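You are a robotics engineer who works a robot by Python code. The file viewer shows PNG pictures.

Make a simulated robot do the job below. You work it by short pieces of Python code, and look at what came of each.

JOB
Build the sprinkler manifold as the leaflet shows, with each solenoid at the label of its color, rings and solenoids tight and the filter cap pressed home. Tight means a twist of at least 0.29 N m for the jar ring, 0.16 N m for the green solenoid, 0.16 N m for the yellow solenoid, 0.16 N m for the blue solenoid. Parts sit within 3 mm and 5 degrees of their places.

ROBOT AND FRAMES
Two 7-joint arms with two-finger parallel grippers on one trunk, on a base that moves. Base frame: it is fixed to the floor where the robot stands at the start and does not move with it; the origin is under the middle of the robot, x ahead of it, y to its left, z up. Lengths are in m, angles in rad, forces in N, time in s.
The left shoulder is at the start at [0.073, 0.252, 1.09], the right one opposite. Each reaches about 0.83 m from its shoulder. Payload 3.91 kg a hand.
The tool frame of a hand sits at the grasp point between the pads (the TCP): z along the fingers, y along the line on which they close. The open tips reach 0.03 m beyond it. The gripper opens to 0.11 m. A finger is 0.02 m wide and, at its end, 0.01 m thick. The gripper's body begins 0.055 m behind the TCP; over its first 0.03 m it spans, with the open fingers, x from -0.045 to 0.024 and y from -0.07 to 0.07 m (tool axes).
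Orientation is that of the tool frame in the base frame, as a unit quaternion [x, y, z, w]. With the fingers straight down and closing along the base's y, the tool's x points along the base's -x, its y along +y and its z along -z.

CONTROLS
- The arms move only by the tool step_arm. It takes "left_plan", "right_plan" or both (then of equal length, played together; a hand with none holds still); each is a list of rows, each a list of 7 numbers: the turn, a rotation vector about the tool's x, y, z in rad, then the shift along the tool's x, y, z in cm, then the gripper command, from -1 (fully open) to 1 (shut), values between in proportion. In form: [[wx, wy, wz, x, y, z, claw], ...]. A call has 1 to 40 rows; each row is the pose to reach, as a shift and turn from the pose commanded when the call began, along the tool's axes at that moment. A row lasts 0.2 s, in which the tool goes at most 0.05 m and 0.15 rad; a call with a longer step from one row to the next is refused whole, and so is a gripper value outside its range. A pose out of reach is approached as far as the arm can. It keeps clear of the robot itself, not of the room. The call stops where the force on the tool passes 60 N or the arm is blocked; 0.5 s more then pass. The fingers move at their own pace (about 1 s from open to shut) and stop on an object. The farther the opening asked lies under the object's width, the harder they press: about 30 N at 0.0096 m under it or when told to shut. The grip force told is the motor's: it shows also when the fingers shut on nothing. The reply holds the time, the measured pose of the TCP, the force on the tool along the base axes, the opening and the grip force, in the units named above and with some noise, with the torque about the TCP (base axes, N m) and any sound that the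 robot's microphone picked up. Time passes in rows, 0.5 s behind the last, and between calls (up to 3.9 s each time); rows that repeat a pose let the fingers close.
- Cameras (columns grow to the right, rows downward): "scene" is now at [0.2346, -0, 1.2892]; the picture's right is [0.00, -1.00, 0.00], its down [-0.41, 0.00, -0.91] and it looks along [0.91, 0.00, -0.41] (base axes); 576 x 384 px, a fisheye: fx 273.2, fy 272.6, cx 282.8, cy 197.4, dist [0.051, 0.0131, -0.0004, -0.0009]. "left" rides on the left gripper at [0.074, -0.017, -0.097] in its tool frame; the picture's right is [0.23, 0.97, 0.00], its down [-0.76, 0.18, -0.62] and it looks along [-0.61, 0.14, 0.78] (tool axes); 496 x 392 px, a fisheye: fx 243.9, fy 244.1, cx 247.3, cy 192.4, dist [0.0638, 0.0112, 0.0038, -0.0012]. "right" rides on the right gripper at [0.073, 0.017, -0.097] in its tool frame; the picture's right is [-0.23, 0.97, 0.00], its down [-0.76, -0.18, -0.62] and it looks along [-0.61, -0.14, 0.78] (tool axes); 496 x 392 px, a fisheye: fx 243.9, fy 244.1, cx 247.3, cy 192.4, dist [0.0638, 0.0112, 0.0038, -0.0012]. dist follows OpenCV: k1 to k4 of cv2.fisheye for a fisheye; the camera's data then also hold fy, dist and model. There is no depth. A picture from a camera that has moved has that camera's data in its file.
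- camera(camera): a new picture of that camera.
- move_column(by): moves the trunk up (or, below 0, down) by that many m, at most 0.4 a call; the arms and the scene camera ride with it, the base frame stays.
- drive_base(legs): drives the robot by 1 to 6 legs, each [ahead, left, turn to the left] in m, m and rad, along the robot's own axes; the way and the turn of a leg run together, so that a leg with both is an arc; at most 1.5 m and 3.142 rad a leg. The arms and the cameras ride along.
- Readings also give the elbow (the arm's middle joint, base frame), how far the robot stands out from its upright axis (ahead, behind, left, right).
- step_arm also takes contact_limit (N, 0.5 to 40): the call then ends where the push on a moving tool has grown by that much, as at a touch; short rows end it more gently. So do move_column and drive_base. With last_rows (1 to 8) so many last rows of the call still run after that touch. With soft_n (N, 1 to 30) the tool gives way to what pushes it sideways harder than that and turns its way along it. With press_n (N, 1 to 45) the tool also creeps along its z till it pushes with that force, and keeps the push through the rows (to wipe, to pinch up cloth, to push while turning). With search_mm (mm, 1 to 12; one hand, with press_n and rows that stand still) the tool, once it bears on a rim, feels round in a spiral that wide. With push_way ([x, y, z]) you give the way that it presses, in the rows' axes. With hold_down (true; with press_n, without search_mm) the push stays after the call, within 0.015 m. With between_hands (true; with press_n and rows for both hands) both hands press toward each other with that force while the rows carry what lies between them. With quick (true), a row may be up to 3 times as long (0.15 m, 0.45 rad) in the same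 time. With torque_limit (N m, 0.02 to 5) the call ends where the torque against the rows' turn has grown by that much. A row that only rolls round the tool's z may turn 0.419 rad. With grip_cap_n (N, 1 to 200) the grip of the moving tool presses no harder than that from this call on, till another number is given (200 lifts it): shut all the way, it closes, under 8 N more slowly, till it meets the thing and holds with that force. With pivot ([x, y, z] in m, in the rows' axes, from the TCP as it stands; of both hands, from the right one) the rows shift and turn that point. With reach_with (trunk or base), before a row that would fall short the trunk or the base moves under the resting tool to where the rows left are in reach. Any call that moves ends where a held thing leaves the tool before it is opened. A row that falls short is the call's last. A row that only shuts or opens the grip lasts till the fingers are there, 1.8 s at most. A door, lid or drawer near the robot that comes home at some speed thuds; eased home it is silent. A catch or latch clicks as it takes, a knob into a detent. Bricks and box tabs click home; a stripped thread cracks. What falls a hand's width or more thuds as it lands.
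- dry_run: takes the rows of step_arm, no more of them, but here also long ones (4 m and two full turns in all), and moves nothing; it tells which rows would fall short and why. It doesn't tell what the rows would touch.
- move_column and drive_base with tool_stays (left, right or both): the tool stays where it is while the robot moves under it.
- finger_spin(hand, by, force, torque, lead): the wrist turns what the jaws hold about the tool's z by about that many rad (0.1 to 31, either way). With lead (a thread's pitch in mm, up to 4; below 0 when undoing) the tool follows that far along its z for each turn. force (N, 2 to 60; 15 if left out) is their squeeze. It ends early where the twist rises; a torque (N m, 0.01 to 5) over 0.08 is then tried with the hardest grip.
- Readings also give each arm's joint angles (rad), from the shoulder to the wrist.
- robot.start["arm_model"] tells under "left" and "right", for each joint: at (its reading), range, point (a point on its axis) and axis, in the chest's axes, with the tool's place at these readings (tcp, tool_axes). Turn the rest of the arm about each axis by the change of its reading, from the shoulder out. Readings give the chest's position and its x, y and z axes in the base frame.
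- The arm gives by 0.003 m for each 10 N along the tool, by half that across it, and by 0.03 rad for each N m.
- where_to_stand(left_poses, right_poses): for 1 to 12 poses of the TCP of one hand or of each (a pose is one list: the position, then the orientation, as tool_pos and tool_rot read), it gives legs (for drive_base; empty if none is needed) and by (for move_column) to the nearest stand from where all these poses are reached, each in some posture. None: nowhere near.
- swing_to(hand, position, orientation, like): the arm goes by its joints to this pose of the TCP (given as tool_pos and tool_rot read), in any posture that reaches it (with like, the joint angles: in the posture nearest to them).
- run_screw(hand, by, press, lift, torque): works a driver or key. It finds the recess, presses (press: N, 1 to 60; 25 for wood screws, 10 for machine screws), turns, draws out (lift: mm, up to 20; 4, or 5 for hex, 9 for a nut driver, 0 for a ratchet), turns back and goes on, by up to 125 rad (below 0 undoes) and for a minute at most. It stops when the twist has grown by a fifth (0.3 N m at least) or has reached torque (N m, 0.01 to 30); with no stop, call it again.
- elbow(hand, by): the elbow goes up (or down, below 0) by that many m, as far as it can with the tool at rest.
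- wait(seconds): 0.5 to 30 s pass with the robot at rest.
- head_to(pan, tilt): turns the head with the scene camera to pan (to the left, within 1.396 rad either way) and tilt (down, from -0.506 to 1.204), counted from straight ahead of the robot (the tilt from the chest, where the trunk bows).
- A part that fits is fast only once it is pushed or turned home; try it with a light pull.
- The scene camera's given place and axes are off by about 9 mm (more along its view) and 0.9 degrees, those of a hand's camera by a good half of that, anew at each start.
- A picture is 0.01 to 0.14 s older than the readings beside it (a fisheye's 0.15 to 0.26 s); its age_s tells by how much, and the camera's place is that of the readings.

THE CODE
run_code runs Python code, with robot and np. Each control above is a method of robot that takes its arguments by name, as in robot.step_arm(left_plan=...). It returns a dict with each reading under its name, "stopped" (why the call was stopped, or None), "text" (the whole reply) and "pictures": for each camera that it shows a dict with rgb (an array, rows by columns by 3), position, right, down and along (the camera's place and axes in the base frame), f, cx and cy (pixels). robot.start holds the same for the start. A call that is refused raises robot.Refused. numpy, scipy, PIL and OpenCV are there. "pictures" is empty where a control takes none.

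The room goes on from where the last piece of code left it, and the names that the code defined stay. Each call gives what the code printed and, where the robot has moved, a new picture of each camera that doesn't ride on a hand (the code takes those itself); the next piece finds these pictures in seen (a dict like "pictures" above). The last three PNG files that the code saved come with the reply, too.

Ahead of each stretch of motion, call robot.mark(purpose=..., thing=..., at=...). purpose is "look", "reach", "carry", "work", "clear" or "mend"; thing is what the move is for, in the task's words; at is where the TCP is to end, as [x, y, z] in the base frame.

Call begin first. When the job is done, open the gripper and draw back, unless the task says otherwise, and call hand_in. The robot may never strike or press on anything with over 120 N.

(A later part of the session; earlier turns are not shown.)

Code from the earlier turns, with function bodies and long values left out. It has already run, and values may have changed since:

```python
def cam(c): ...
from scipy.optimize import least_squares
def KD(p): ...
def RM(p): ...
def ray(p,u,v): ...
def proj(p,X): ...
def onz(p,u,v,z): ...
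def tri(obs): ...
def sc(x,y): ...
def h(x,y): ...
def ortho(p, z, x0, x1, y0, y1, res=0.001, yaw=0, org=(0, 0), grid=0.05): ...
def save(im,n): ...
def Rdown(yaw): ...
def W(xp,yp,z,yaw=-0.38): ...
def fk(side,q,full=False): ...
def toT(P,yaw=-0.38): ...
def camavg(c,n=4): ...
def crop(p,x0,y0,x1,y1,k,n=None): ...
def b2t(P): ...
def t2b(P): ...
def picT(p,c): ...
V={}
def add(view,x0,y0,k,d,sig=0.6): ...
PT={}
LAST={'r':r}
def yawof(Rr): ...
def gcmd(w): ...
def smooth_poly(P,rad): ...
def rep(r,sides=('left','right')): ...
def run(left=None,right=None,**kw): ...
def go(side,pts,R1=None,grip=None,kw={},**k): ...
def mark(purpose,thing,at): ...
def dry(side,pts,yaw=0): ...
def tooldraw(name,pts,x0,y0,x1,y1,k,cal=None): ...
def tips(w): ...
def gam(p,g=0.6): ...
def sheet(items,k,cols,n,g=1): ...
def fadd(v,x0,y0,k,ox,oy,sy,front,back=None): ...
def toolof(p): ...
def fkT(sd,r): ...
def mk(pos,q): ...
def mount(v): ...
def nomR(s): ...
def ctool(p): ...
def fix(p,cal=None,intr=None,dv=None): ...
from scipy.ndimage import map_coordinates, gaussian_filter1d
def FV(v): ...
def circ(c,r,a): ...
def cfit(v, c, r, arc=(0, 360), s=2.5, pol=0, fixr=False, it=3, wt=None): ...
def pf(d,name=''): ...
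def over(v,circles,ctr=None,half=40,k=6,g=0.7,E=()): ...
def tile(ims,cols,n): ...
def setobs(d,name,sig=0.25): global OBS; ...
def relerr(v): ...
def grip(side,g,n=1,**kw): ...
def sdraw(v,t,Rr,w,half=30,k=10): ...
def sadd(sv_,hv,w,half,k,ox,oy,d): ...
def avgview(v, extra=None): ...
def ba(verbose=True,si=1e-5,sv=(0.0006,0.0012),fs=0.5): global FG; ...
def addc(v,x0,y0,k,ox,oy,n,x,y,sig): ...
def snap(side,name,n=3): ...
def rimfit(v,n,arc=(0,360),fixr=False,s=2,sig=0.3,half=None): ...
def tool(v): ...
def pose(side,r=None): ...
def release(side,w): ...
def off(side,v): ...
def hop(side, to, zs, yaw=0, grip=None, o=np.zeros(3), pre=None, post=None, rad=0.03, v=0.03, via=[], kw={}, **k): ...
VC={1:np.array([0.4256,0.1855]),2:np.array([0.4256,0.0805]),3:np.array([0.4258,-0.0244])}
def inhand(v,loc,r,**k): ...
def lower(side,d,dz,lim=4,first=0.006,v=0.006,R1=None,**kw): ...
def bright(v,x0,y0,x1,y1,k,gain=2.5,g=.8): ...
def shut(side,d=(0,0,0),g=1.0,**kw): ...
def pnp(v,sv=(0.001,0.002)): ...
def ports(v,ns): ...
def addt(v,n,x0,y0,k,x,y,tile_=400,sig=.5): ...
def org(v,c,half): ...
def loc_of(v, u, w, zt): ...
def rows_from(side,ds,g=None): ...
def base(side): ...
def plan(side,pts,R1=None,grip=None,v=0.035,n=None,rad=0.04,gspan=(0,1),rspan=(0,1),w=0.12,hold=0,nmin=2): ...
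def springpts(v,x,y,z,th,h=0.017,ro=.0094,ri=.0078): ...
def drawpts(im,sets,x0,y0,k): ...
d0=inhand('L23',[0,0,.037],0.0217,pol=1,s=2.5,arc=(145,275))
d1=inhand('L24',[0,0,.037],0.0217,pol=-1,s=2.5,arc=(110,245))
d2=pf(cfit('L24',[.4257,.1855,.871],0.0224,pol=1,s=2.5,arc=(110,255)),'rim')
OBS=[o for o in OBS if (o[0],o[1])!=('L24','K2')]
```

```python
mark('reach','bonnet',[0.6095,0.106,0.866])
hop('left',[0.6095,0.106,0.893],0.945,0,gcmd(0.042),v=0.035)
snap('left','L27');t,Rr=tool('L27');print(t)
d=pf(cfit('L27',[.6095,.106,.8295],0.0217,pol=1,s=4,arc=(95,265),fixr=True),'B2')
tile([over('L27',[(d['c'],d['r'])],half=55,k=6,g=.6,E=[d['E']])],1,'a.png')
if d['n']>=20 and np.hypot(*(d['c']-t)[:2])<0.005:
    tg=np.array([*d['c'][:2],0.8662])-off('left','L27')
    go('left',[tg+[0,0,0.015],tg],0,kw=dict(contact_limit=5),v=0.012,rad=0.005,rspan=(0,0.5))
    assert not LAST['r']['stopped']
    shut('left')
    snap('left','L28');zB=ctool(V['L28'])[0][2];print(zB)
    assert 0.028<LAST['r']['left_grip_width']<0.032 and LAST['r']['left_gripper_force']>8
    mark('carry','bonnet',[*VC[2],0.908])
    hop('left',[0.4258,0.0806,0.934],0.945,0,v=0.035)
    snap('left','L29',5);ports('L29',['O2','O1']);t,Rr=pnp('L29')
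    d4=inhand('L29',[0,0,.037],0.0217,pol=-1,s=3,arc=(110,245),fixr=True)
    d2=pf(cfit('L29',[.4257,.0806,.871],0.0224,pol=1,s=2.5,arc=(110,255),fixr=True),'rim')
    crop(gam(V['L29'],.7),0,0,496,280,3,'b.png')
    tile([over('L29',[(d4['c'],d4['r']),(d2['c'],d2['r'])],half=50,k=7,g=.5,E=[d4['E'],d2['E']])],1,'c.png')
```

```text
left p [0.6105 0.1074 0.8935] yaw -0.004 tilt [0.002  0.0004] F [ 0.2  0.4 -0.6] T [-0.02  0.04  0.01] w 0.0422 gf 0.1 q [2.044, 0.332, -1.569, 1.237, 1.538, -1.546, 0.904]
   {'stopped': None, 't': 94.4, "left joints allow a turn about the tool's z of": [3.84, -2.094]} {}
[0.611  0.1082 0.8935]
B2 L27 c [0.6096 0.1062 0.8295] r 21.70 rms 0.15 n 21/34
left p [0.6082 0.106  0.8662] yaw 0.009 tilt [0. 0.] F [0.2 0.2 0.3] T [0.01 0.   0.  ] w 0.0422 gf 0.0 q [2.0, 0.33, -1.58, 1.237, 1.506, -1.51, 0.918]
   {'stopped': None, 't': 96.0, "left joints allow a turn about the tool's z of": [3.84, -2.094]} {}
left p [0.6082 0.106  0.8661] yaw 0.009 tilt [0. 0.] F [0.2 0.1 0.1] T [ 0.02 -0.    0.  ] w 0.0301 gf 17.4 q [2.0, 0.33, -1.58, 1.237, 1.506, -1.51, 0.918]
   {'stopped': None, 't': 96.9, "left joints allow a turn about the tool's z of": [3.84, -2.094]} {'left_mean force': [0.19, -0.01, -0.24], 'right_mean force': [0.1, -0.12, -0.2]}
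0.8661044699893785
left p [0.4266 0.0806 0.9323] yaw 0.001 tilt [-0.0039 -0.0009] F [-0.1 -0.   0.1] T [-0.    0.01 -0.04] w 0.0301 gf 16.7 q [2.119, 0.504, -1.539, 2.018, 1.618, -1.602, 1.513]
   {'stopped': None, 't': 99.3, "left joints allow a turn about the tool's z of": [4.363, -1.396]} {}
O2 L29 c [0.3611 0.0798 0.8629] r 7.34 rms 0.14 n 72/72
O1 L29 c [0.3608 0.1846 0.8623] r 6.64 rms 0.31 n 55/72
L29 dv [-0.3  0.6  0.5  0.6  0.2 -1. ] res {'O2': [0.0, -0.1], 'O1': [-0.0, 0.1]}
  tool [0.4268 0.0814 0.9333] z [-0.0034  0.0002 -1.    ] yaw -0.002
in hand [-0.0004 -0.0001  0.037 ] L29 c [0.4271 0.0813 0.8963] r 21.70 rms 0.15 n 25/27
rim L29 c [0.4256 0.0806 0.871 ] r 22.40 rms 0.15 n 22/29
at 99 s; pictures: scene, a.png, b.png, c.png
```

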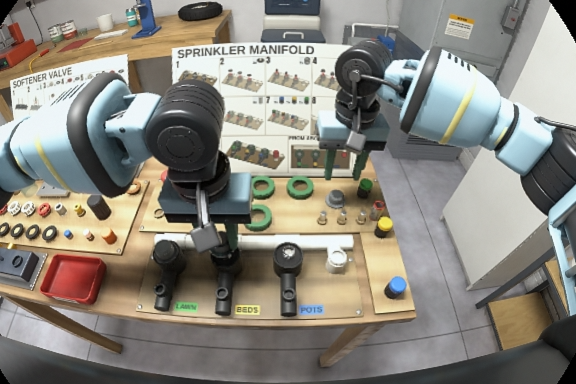

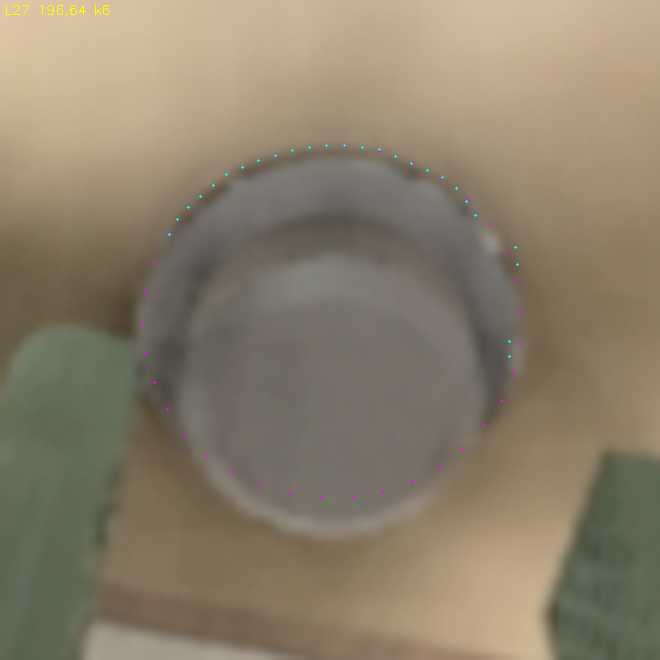

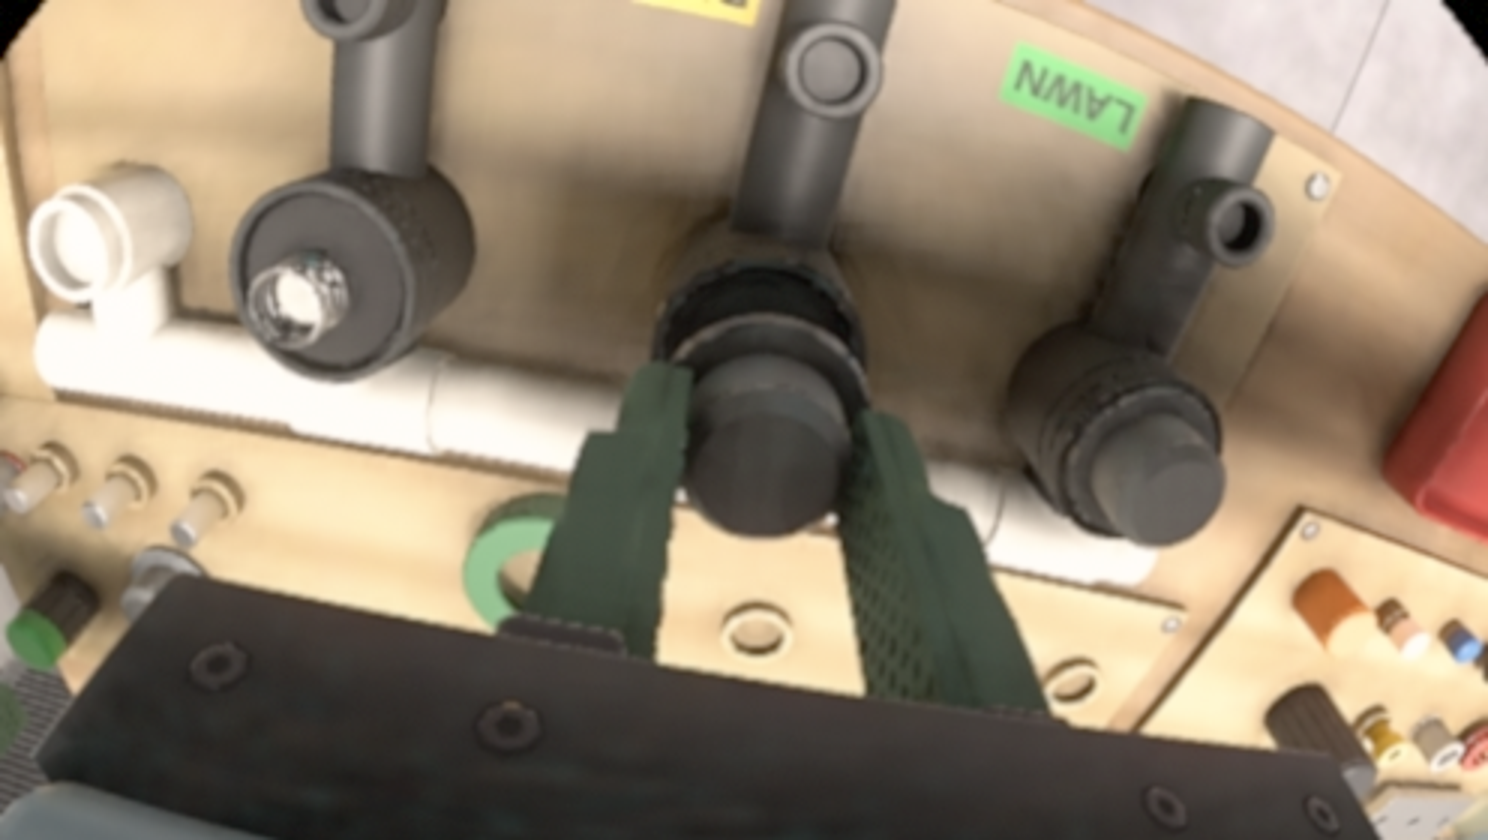

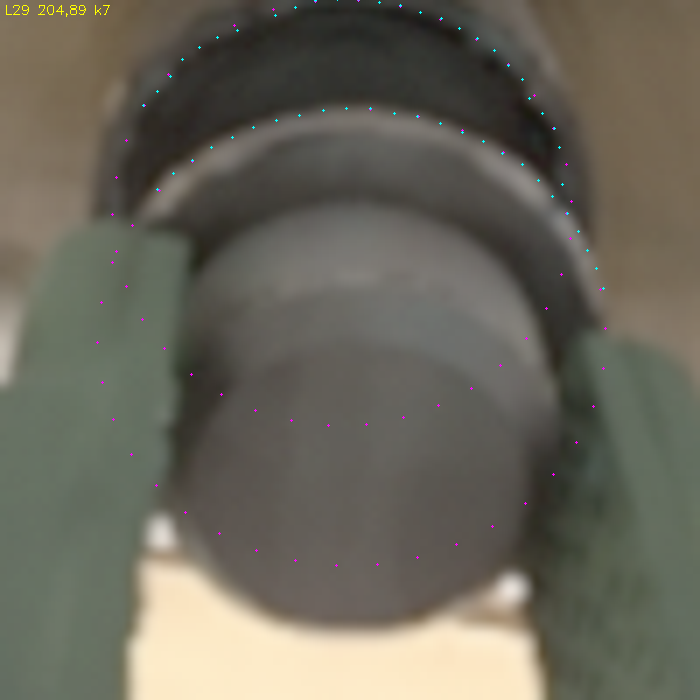

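```python
lower('left',(-0.0011,-0.0002),0.030,lim=3.5,v=0.006)
snap('left','L30',5);ports('L30',['O2']);t,Rr=pnp('L30');print('lift',t[2]-zB)
tile([bright('L25',200,85,315,200,7,1.8),bright('L30',200,85,315,200,7,1.8)],2,'b.png')
```

```text
left p [0.4261 0.0806 0.9067] yaw -0.001 tilt [-0.0039 -0.0009] F [ 0.6  0.2 -0.1] T [ 0.    0.04 -0.01] w 0.0301 gf 16.8 q [2.072, 0.506, -1.569, 2.025, 1.559, -1.573, 1.517]
   {'stopped': "stopped in row 7 (left hand): the force on the tool changed by as much as was asked; the commanded pose now lies on the row's line, as far along as the tool got", 't': 101.4, "left joints allow a turn about the tool's z of": [4.363, -1.396], 'stopped in row 7 (left hand)': "the force on the tool changed by as much as was asked; the commanded pose now lies on the row's line, as far along as the tool got"} {}
O2 L30 c [0.3615 0.0807 0.8629] r 7.46 rms 0.14 n 72/72
L30 dv [-0.7 -0.1  0.  -0.   0.3  0. ] res {'O2': [0.0, -0.0]}
  tool [0.4254 0.0812 0.9068] z [-0.0035  0.0004 -1.    ] yaw -0.001
lift 0.04069048236902739
at 101 s; pictures: scene, b.png
```

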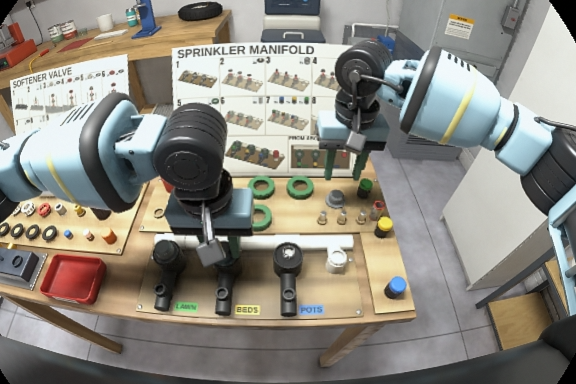

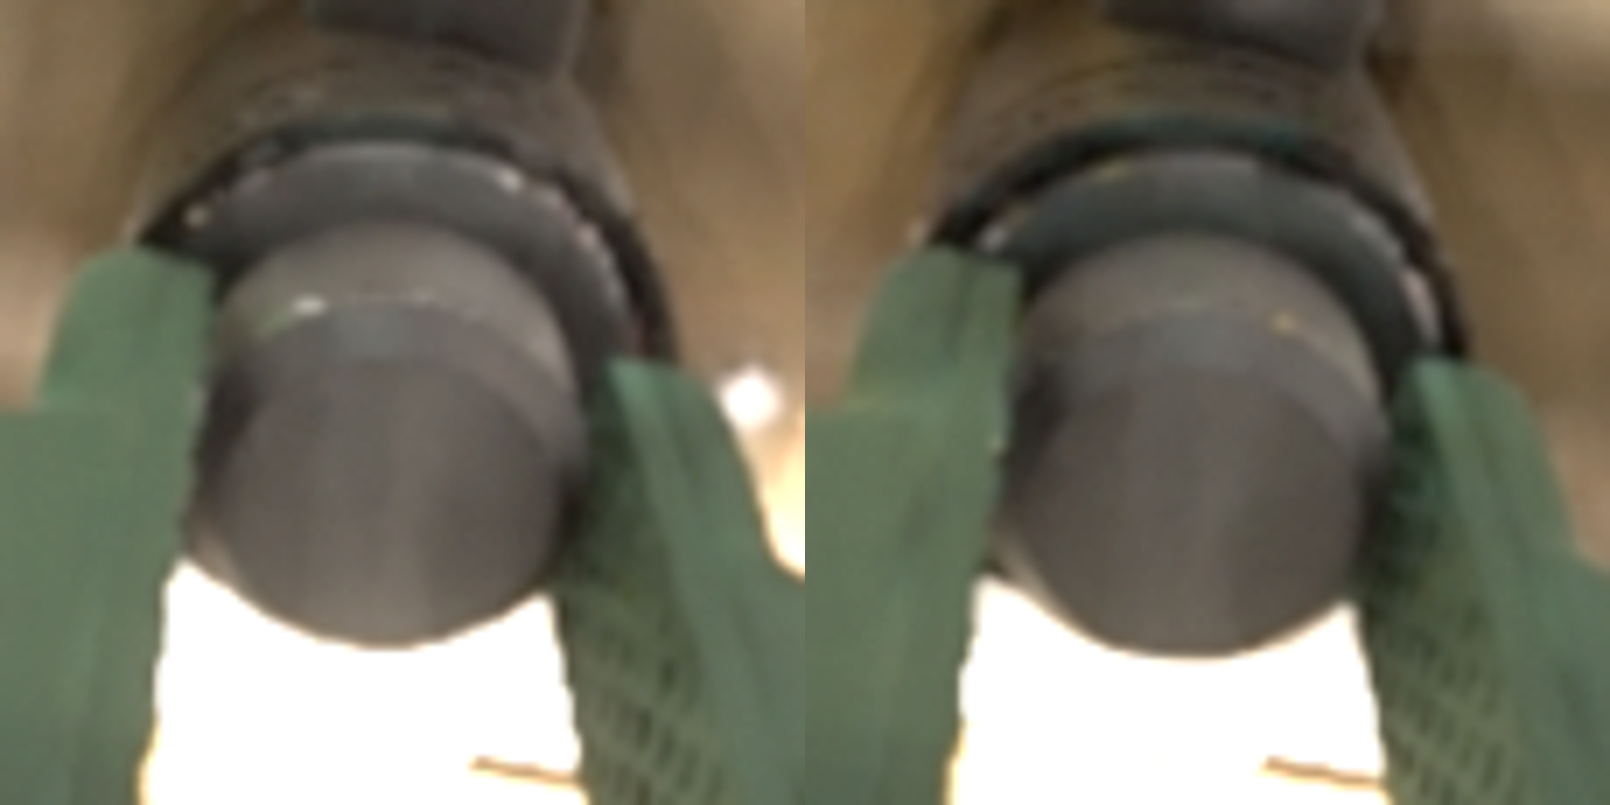

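```python
mark('clear','bonnet',pose('left')[0]);release('left',0.040)
mark('reach','bonnet',[0.5775,-0.1297,0.866])
p0,_=pose('left')
lp=plan('left',[[p0[0],p0[1],0.95],[0.57,0.125,0.95]],0,gcmd(0.07),n=8,gspan=(.25,1),rad=.025)
rp=plan('right',[[0.577,-0.1297,0.915],[0.5775,-0.1297,0.893]],0,gcmd(0.042),n=8)
run(lp,rp)
snap('right','R21');t,Rr=tool('R21');print(t)
d=pf(cfit('R21',[.5775,-.1297,.8295],0.0217,pol=1,s=4,arc=(95,265),fixr=True),'B3')
tile([over('R21',[(d['c'],d['r'])],half=55,k=6,g=.6,E=[d['E']])],1,'a.png')
if d['n']>=18 and np.hypot(*(d['c']-t)[:2])<0.005:
    tg=np.array([*d['c'][:2],0.8664])-off('right','R21')
    go('right',[tg+[0,0,0.015],tg],0,kw=dict(contact_limit=5),v=0.012,rad=0.005,rspan=(0,0.5))
    assert not LAST['r']['stopped']
    shut('right',grip_cap_n=20)
    snap('right','R22');zB=ctool(V['R22'])[0][2];print(zB)
    assert 0.028<LAST['r']['right_grip_width']<0.032 and LAST['r']['right_gripper_force']>8
    mark('carry','bonnet',[*VC[3],0.907])
    hop('right',[0.4255,-0.0244,0.934],0.945,0,v=0.035)
    snap('right','R23',5);ports('R23',['O3']);t,Rr=pnp('R23')
    d4=inhand('R23',[0,0,.037],0.0217,pol=-1,s=3,arc=(115,250),fixr=True)
    d2=pf(cfit('R23',[.4257,-.0244,.871],0.0224,pol=1,s=2.5,arc=(110,255),fixr=True),'rim')
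    crop(gam(V['R23'],.7),0,0,496,280,3,'b.png')
    tile([over('R23',[(d4['c'],d4['r']),(d2['c'],d2['r'])],half=56,k=7,g=.5,E=[d4['E'],d2['E']])],1,'c.png')
```

```text
left p [0.4261 0.0806 0.9067] yaw -0.001 tilt [-0.0039 -0.0009] F [0.9 0.6 0.4] T [ 0.02  0.01 -0.03] w 0.0398 gf 0.0 q [2.072, 0.506, -1.569, 2.025, 1.559, -1.573, 1.517]
   {'stopped': None, 't': 102.1, "left joints allow a turn about the tool's z of": [4.363, -1.396]} {'left_mean force': [-0.11, -0.11, -0.48], 'right_mean force': [-0.31, -0.12, -0.18]}
left p [0.5721 0.1244 0.9502] yaw -0.004 tilt [0.0035 0.0028] F [-0.3  0.6 -0.8] T [-0.   -0.02 -0.01] w 0.0699 gf 0.1 q [2.131, 0.457, -1.513, 1.482, 1.599, -1.649, 1.023]
right p [ 0.5762 -0.1294  0.8935] yaw 0.005 tilt [-0.0043  0.0011] F [ 0.5  0.6 -0.1] T [-0.03 -0.03  0.03] w 0.0423 gf 0.1 q [2.044, 0.452, -1.553, 1.452, -1.609, 1.566, -2.147]
   {'stopped': None, 't': 104.4, "left joints allow a turn about the tool's z of": [4.014, -1.92], "right joints allow a turn about the tool's z of": [5.061, -0.873]} {}
[ 0.5769 -0.1292  0.8932]
B3 R21 c [ 0.5779 -0.1299  0.8295] r 21.70 rms 0.16 n 28/34
right p [ 0.5785 -0.1307  0.8648] yaw -0.004 tilt [0.0039 0.0009] F [-0.4 -0.4 -0.1] T [0.01 0.05 0.  ] w 0.0423 gf 0.0 q [2.002, 0.452, -1.573, 1.445, -1.648, 1.52, -2.143]
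   {'stopped': None, 't': 105.9, "right joints allow a turn about the tool's z of": [5.061, -0.873]} {}
right p [ 0.5784 -0.1306  0.8648] yaw -0.004 tilt [0.0039 0.0009] F [-0.   0.5  0. ] T [0.   0.04 0.02] w 0.0301 gf 17.1 q [2.002, 0.452, -1.573, 1.445, -1.648, 1.52, -2.143]
   {'stopped': None, 't': 106.9, "right joints allow a turn about the tool's z of": [5.061, -0.873]} {'left_mean force': [-0.21, 0.12, -0.31], 'right_mean force': [0.42, 0.2, 0.22]}
0.8647058980245698
right p [ 0.425  -0.0238  0.934 ] yaw -0.004 tilt [0.0039 0.0009] F [-0.2 -0.1 -1.1] T [ 0.02 -0.    0.02] w 0.0298 gf 17.6 q [2.108, 0.321, -1.515, 1.908, -1.538, 1.623, -1.552]
   {'stopped': None, 't': 109.4, "right joints allow a turn about the tool's z of": [4.538, -1.396]} {}
O3 R23 c [ 0.3609 -0.0247  0.8628] r 7.27 rms 0.15 n 72/72
R23 dv [-0.2  0.1 -0.   0.1  0.1 -0. ] res {'O3': [0.0, -0.0]}
  tool [ 0.4249 -0.0226  0.934 ] z [ 0.0028  0.0007 -1.    ] yaw -0.004
in hand [ 0.0006 -0.0005  0.037 ] R23 c [ 0.4244 -0.0231  0.897 ] r 21.70 rms 0.14 n 23/27
rim R23 c [ 0.4258 -0.0244  0.871 ] r 22.40 rms 0.42 n 19/29
at 109 s; pictures: scene, a.png, b.png, c.png
```

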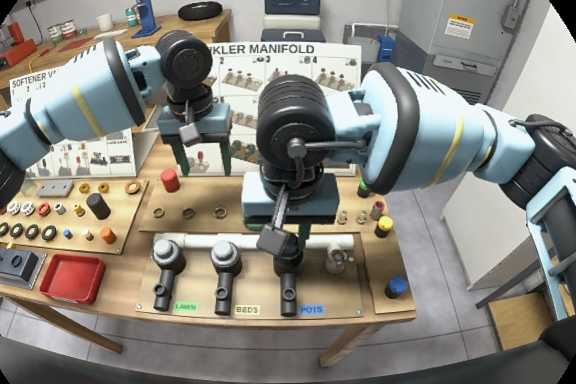

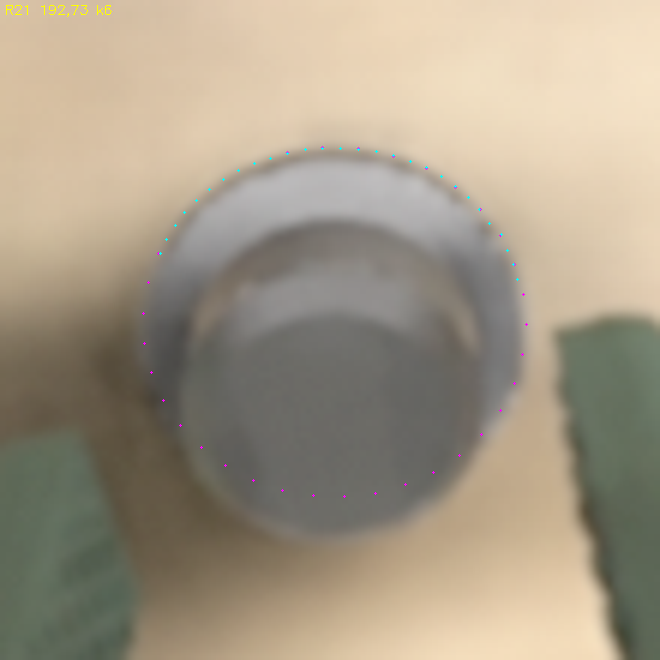

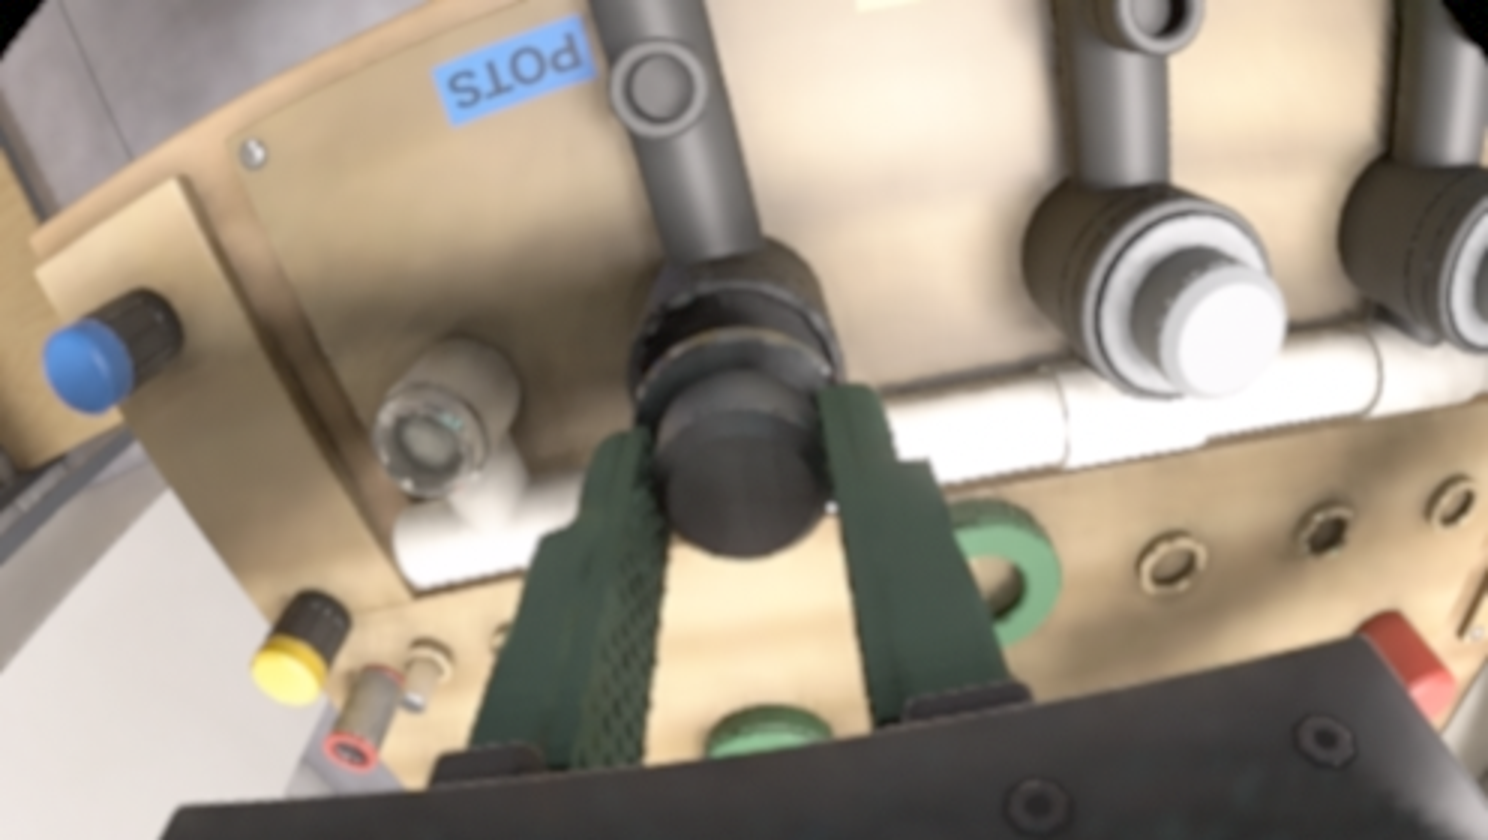

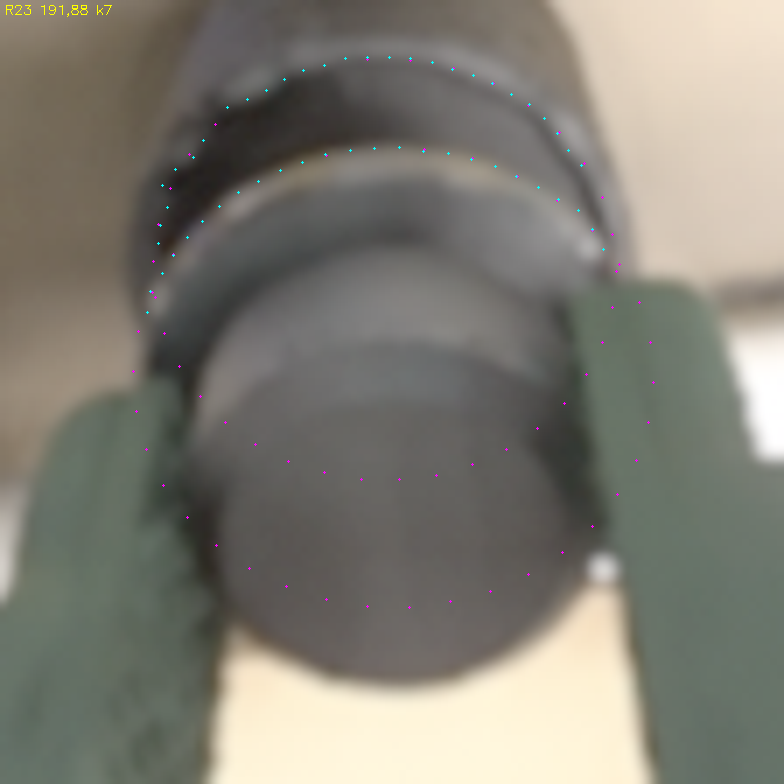

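```python
lower('right',(0.0017,-0.0007),0.032,lim=3.5,v=0.006)
snap('right','R24',5);ports('R24',['O3']);t,Rr=pnp('R24');print('lift',t[2]-zB)
tile([bright('R23',190,90,305,205,7,1.8),bright('R24',190,90,305,205,7,1.8)],2,'b.png')
```

```text
right p [ 0.4268 -0.0236  0.9081] yaw -0.004 tilt [0.0039 0.0009] F [-0.6  0.1 -0.2] T [ 0.01 -0.02  0.04] w 0.0298 gf 18.0 q [2.066, 0.33, -1.548, 1.909, -1.59, 1.592, -1.559]
   {'stopped': "stopped in row 8 (right hand): the force on the tool changed by as much as was asked; the commanded pose now lies on the row's line, as far along as the tool got", 't': 111.5, "right joints allow a turn about the tool's z of": [4.538, -1.396], 'stopped in row 8 (right hand)': "the force on the tool changed by as much as was asked; the commanded pose now lies on the row's line, as far along as the tool got"} {}
O3 R24 c [ 0.3599 -0.0237  0.8628] r 7.35 rms 0.14 n 72/72
R24 dv [ 0.8 -0.8  0.1 -0.4 -0.4  0. ] res {'O3': [-0.0, 0.0]}
  tool [ 0.4273 -0.0246  0.9085] z [ 0.0021  0.0005 -1.    ] yaw -0.004
lift 0.043768499419032936
at 111 s; pictures: scene, b.png
```

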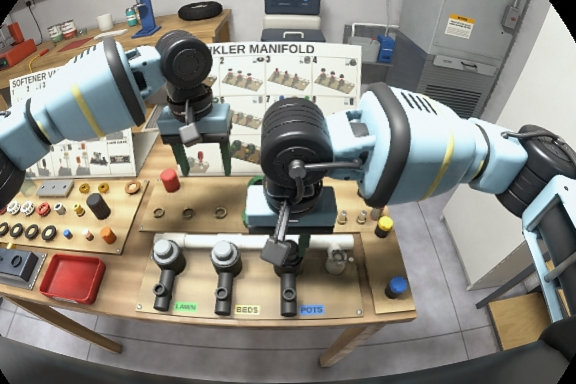

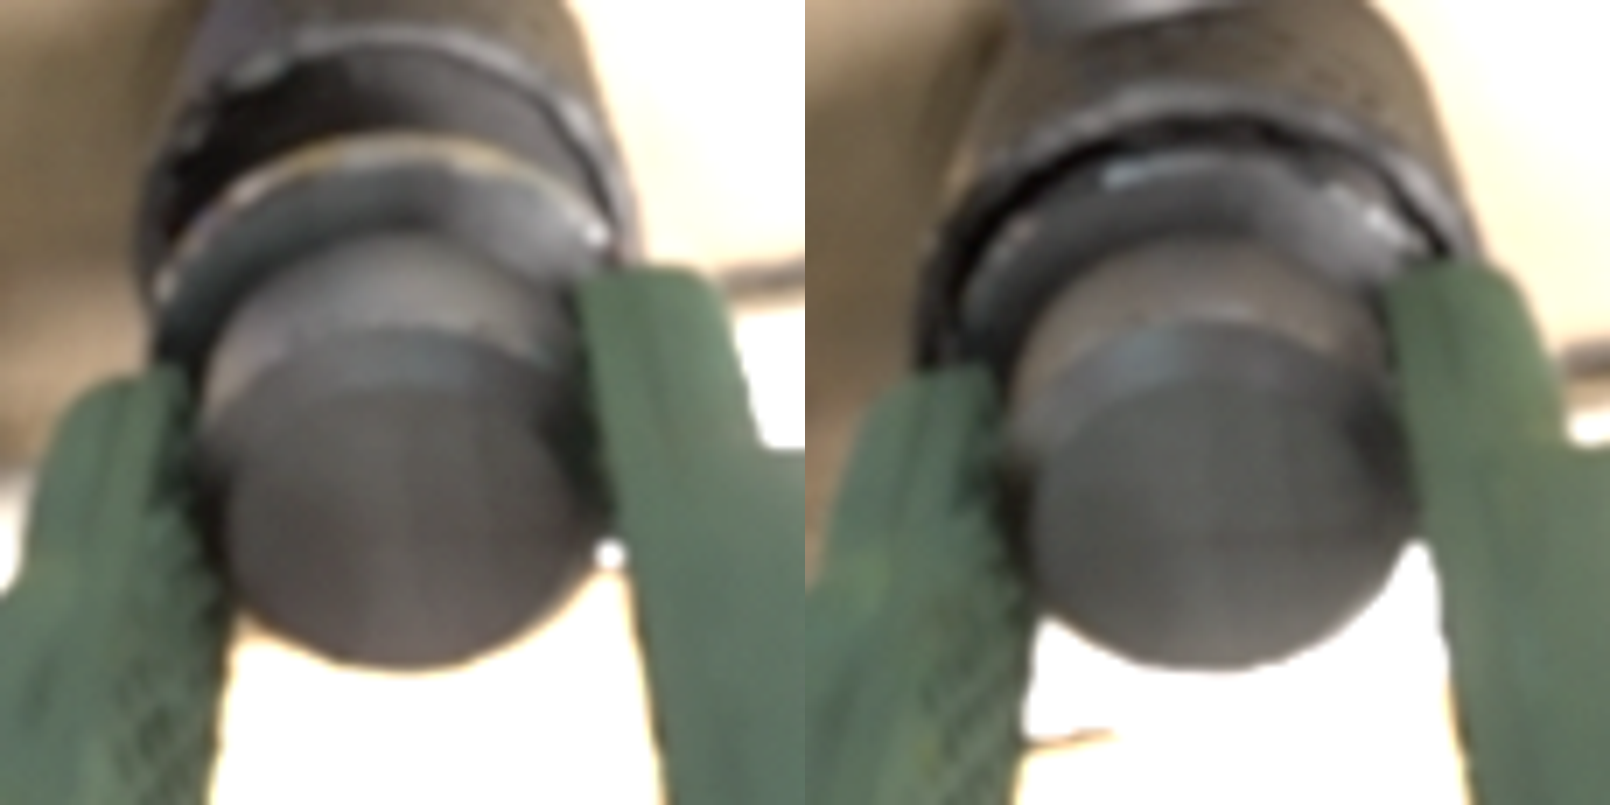

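```python
d=np.array([-0.0011,0.0002,0])
run(right=rows_from('right',[d+[0,0,-z] for z in(0,0.0015,0.003,0.0045,0.006)]),contact_limit=4)
snap('right','R25',5);ports('R25',['O3']);t,Rr=pnp('R25');print('lift',t[2]-zB)
tile([bright('R24',190,90,305,205,7,1.8),bright('R25',190,90,305,205,7,1.8)],2,'b.png')
```

```text
right p [ 0.4263 -0.023   0.9053] yaw -0.004 tilt [0.0039 0.0009] F [ 0.6 -0.1  0.3] T [-0.    0.01 -0.03] w 0.0298 gf 17.3 q [2.061, 0.326, -1.552, 1.911, -1.595, 1.59, -1.555]
   {'stopped': "stopped in row 5 (right hand): the force on the tool changed by as much as was asked; the commanded pose now lies on the row's line, as far along as the tool got", 't': 113.0, "right joints allow a turn about the tool's z of": [4.538, -1.396], 'stopped in row 5 (right hand)': "the force on the tool changed by as much as was asked; the commanded pose now lies on the row's line, as far along as the tool got"} {}
O3 R25 c [ 0.3609 -0.0234  0.8628] r 7.34 rms 0.14 n 71/72
R25 dv [-0.2 -1.1  0.1 -0.5  0.1 -0. ] res {'O3': [-0.0, 0.0]}
  tool [ 0.4264 -0.024   0.9059] z [ 0.0025 -0.0007 -1.    ] yaw -0.005
lift 0.041190864598823596
at 113 s; pictures: scene, b.png
```

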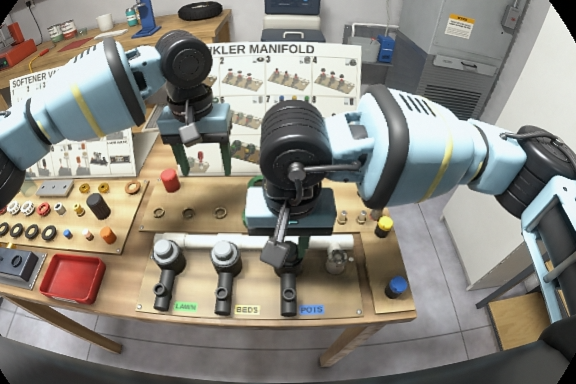

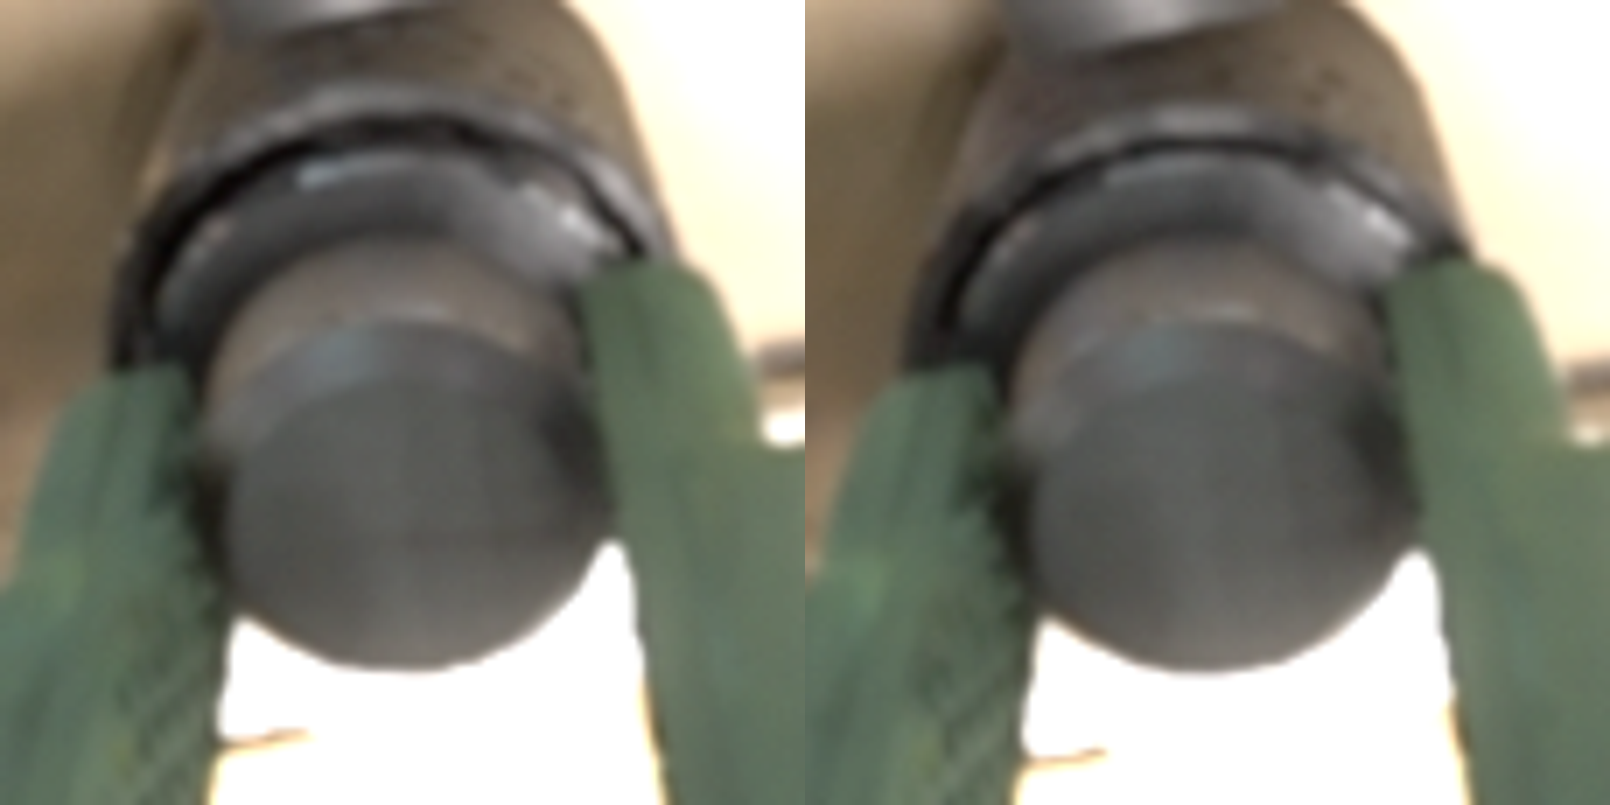

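```python
def scanline(v,y,z=0.85,x0=0.44,x1=0.51):
    p=FV(v);xs=np.arange(x0,x1,0.0002);U=proj(p,np.stack([xs,np.full_like(xs,y),np.full_like(xs,z)],1))
    b=map_coordinates(p['rgb'][...,2].astype(float),[U[:,1],U[:,0]],order=1);g_=gaussian_filter1d(b,3,order=1)
    return p['position'],xs[g_.argmax()],xs[g_.argmin()]
rows_=[]
for v,y in(('L2',.133),('L1',.133),('L6',.133),('L7',.133),('L18',.133),('L9',.03),('R8',.133),('R15',.03),('R23',.03),('R5',-.065),('R2',-.065),('R17',.03),('S3',.03),('L14',-.065)):
    c,a,b=scanline(v,y);rows_.append((c,a,b));print(v,c,round(a,4),round(b,4))
def f(x):
    out=[]
    for c,a,b in rows_:
        for e,s_ in((a,1),(b,-1)):
            d=np.array([e-c[0],.85-c[2]]);d/=np.linalg.norm(d);n=np.array([-d[1],d[0]])
            out.append((np.array([x[0]-c[0],x[1]-c[2]])@n)*s_-x[2])
    return np.array(out)*1e3
so=least_squares(f,[.47,.845,.012],loss='cauchy',f_scale=.5);print(so.x,np.round(f(so.x),1))
```

```text
L2 [0.4236 0.1822 1.1035] 0.4542 0.4794
L1 [0.4354 0.1259 1.2721] 0.4548 0.4798
L6 [0.366  0.1691 1.0158] 0.4826 0.4776
L7 [0.3652 0.1669 0.9985] 0.4806 0.4776
L18 [0.3632 0.1641 1.0285] 0.4828 0.4776
L9 [0.3664 0.0615 1.0217] 0.4958 0.4774
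R8 [0.3599 0.0961 1.0193] 0.4508 0.4776
R15 [ 0.3622 -0.0074  1.0172] 0.4504 0.4774
R23 [ 0.3586 -0.0063  1.0232] 0.4504 0.4772
R5 [ 0.3812 -0.1977  0.9902] 0.451 0.4776
R2 [ 0.3366 -0.1948  1.1097] 0.4852 0.4782
R17 [ 0.3904 -0.0084  1.0193] 0.4504 0.4762
S3 [ 0.2096 -0.0071  1.2543] 0.45 0.4768
L14 [ 0.472  -0.0685  0.9672] 0.464 0.4802
[0.4685 0.8418 0.0121] [  1.1   0.3   1.2   0.  -28.3   0.  -26.7   0.1 -28.5  -0.  -38.8  -0.2  -0.4   0.1   0.1  -0.1   0.1  -0.3  -0.1   0.1 -30.7   0.4   2.2  -1.5  -0.4  -0.6
  -7.    0.2]
at 113 s; pictures: none, as the robot has not moved
```

```python
mark('clear','bonnet',pose('right')[0]);release('right',0.040)
mark('reach','jar ring',[0.6096,0.0288,0.8615])
p0,_=pose('right')
rp=plan('right',[[p0[0],p0[1],0.95],[0.55,-0.165,0.95]],0,gcmd(0.07),n=10,gspan=(.25,1),rad=.025)
lp=plan('left',[[0.6096,0.0288,0.935],[0.6096,0.0288,0.888]],0,gcmd(0.07),n=10,rad=.03)
run(lp,rp)
snap('left','L31');t,Rr=tool('L31');print(t)
d=pf(cfit('L31',PT['G2'],0.0162,pol=1,s=4,wt=(-1,1.5,-.5)),'G2')
crop(gam(V['L31'],.7),0,0,496,280,3,'b.png')
tile([over('L31',[(d['c'],d['r']),(d['c'],.029)],half=65,k=6,g=.6,E=[d['E']])],1,'a.png')
```

```text
right p [ 0.4257 -0.023   0.9053] yaw -0.004 tilt [0.0039 0.0009] F [-0.   0.3  1.1] T [0.05 0.02 0.01] w 0.0394 gf 0.1 q [2.061, 0.326, -1.552, 1.913, -1.595, 1.59, -1.553]
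   {'stopped': None, 't': 113.8, "right joints allow a turn about the tool's z of": [4.538, -1.396]} {'left_mean force': [-0.21, -0.08, 0.11], 'right_mean force': [0.09, -0.1, 0.15]}
left p [0.6092 0.03   0.887 ] yaw -0.004 tilt [0.0035 0.0028] F [-0.6  0.2 -0.2] T [ 0.   -0.01  0.04] w 0.0699 gf 0.0 q [2.051, 0.131, -1.569, 1.094, 1.534, -1.548, 0.962]
right p [ 0.5504 -0.1665  0.9508] yaw 0.005 tilt [-0.0011 -0.0043] F [ 0.6 -0.3  0.2] T [ 0.02  0.02 -0.01] w 0.0694 gf 0.1 q [2.119, 0.586, -1.489, 1.613, -1.543, 1.67, -2.117]
   {'stopped': None, 't': 116.1, "left joints allow a turn about the tool's z of": [3.84, -2.094], "right joints allow a turn about the tool's z of": [5.061, -0.873]} {}
[0.6084 0.0306 0.8874]
G2 L31 c [0.6098 0.0292 0.843 ] r 16.24 rms 0.53 n 44/72
at 116 s; pictures: scene, b.png, a.png
```

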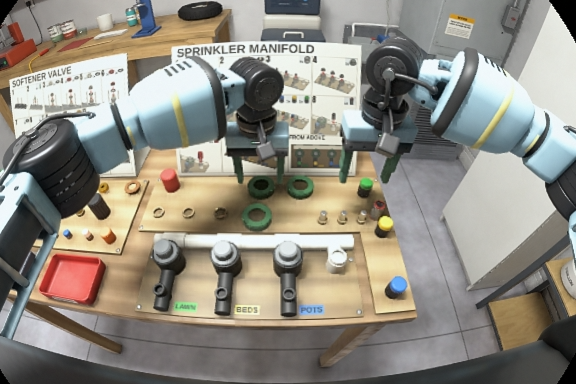

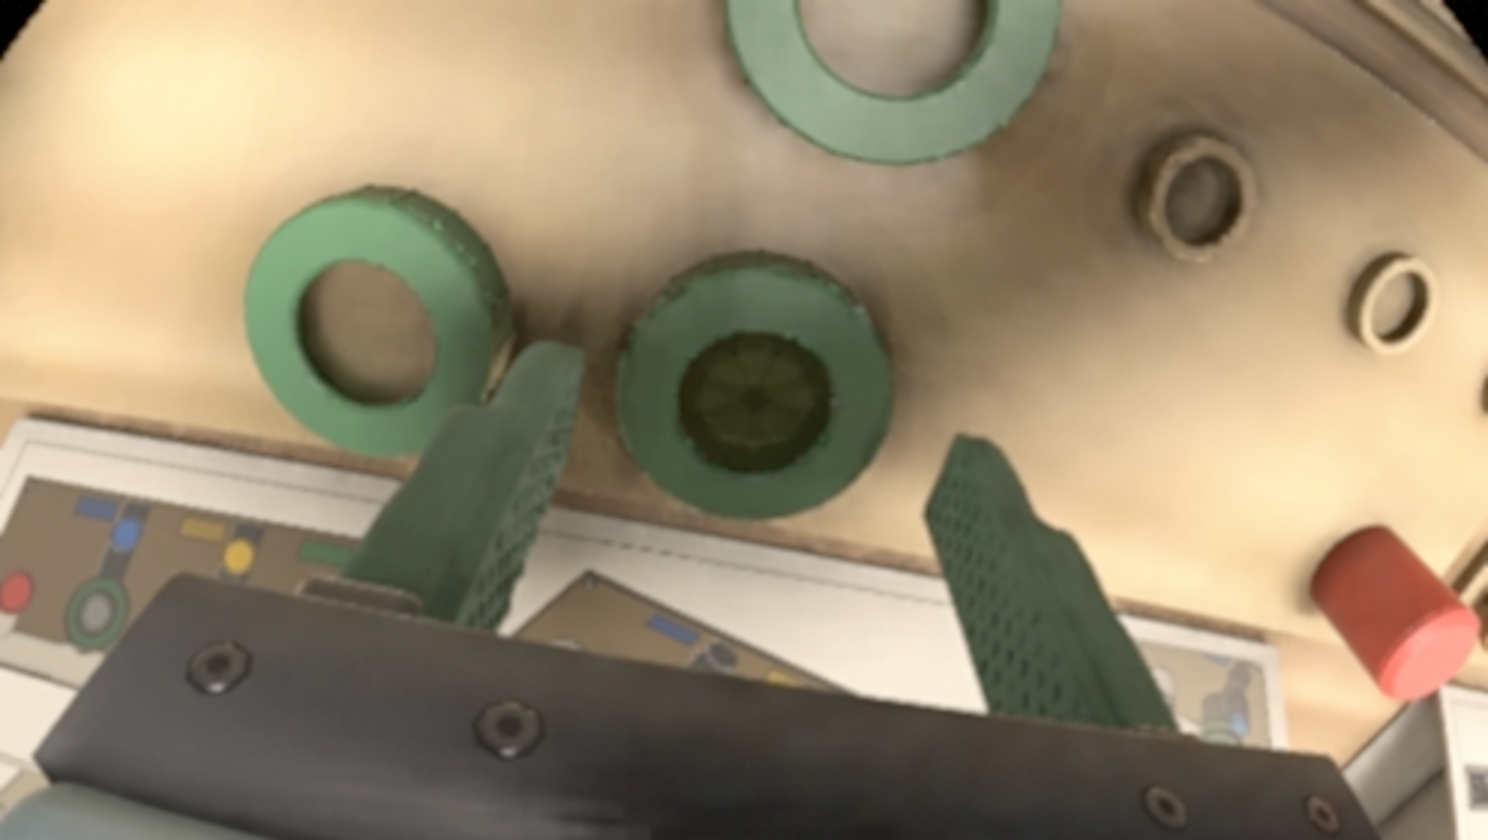

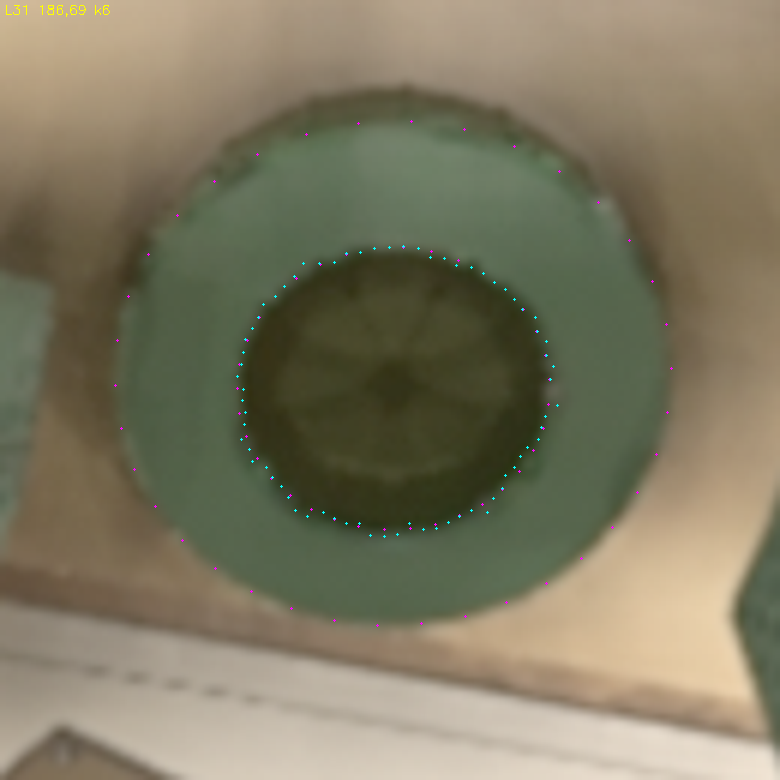

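```python
add('L31',0,0,3,dict(N3=(1201,198),N2=(1394,303)),0.5)
dd=pf(cfit('L31',PT['G3'],0.0162,pol=1,s=3,wt=(-1,1.5,-.5)),'G3');setobs(dd,'G3',.3);setobs(d,'G2',.3)
t,Rr=pnp('L31')
c=onz(FV('L31'),*d['uv'],0.843);print(c)
tg=np.array([c[0]+0.0004,c[1]+0.0003,0.8618])-off('left','L31')
go('left',[tg+[0,0,0.015],tg],0,kw=dict(contact_limit=5),v=0.012,rad=0.005,rspan=(0,0.5))
snap('left','L32');t,Rr=tool('L32');print(t)
def ringloc(v,zt):
    a=inhand(v,[0,0,zt],0.0162,pol=1,s=4,wt=(-1,1.5,-.5));return a
a=ringloc('L32',t[2]-0.843)
tile([over('L32',[(a['c'],a['r']),(a['c'],.029)],half=75,k=5,g=.6,E=[a['E']])],1,'a.png')
```

```text
G3 L31 c [ 0.6102 -0.0549  0.8427] r 16.45 rms 0.29 n 66/72
L31 dv [-0.  -0.4 -0.2  0.2 -0.1 -2.1] res {'N3': [-1.3, 0.2], 'N2': [0.5, 0.6], 'G3': [-0.2, -0.0], 'G2': [0.2, -0.2]}
  tool [0.6084 0.0301 0.8872] z [ 0.0029  0.0019 -1.    ] yaw -0.006
[0.6097 0.0287 0.843 ]
left p [0.6094 0.0279 0.8627] yaw 0.001 tilt [-0.005  -0.0052] F [0.2 0.3 0.7] T [-0.    0.01 -0.01] w 0.0699 gf 0.1 q [2.007, 0.117, -1.576, 1.063, 1.51, -1.517, 0.951]
   {'stopped': None, 't': 117.5, "left joints allow a turn about the tool's z of": [3.84, -2.094]} {}
[0.6096 0.0281 0.8627]
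in hand [0.0009 0.0002 0.0197] L32 c [0.6086 0.0283 0.843 ] r 16.02 rms 0.70 n 39/72
at 118 s; pictures: scene, a.png
```

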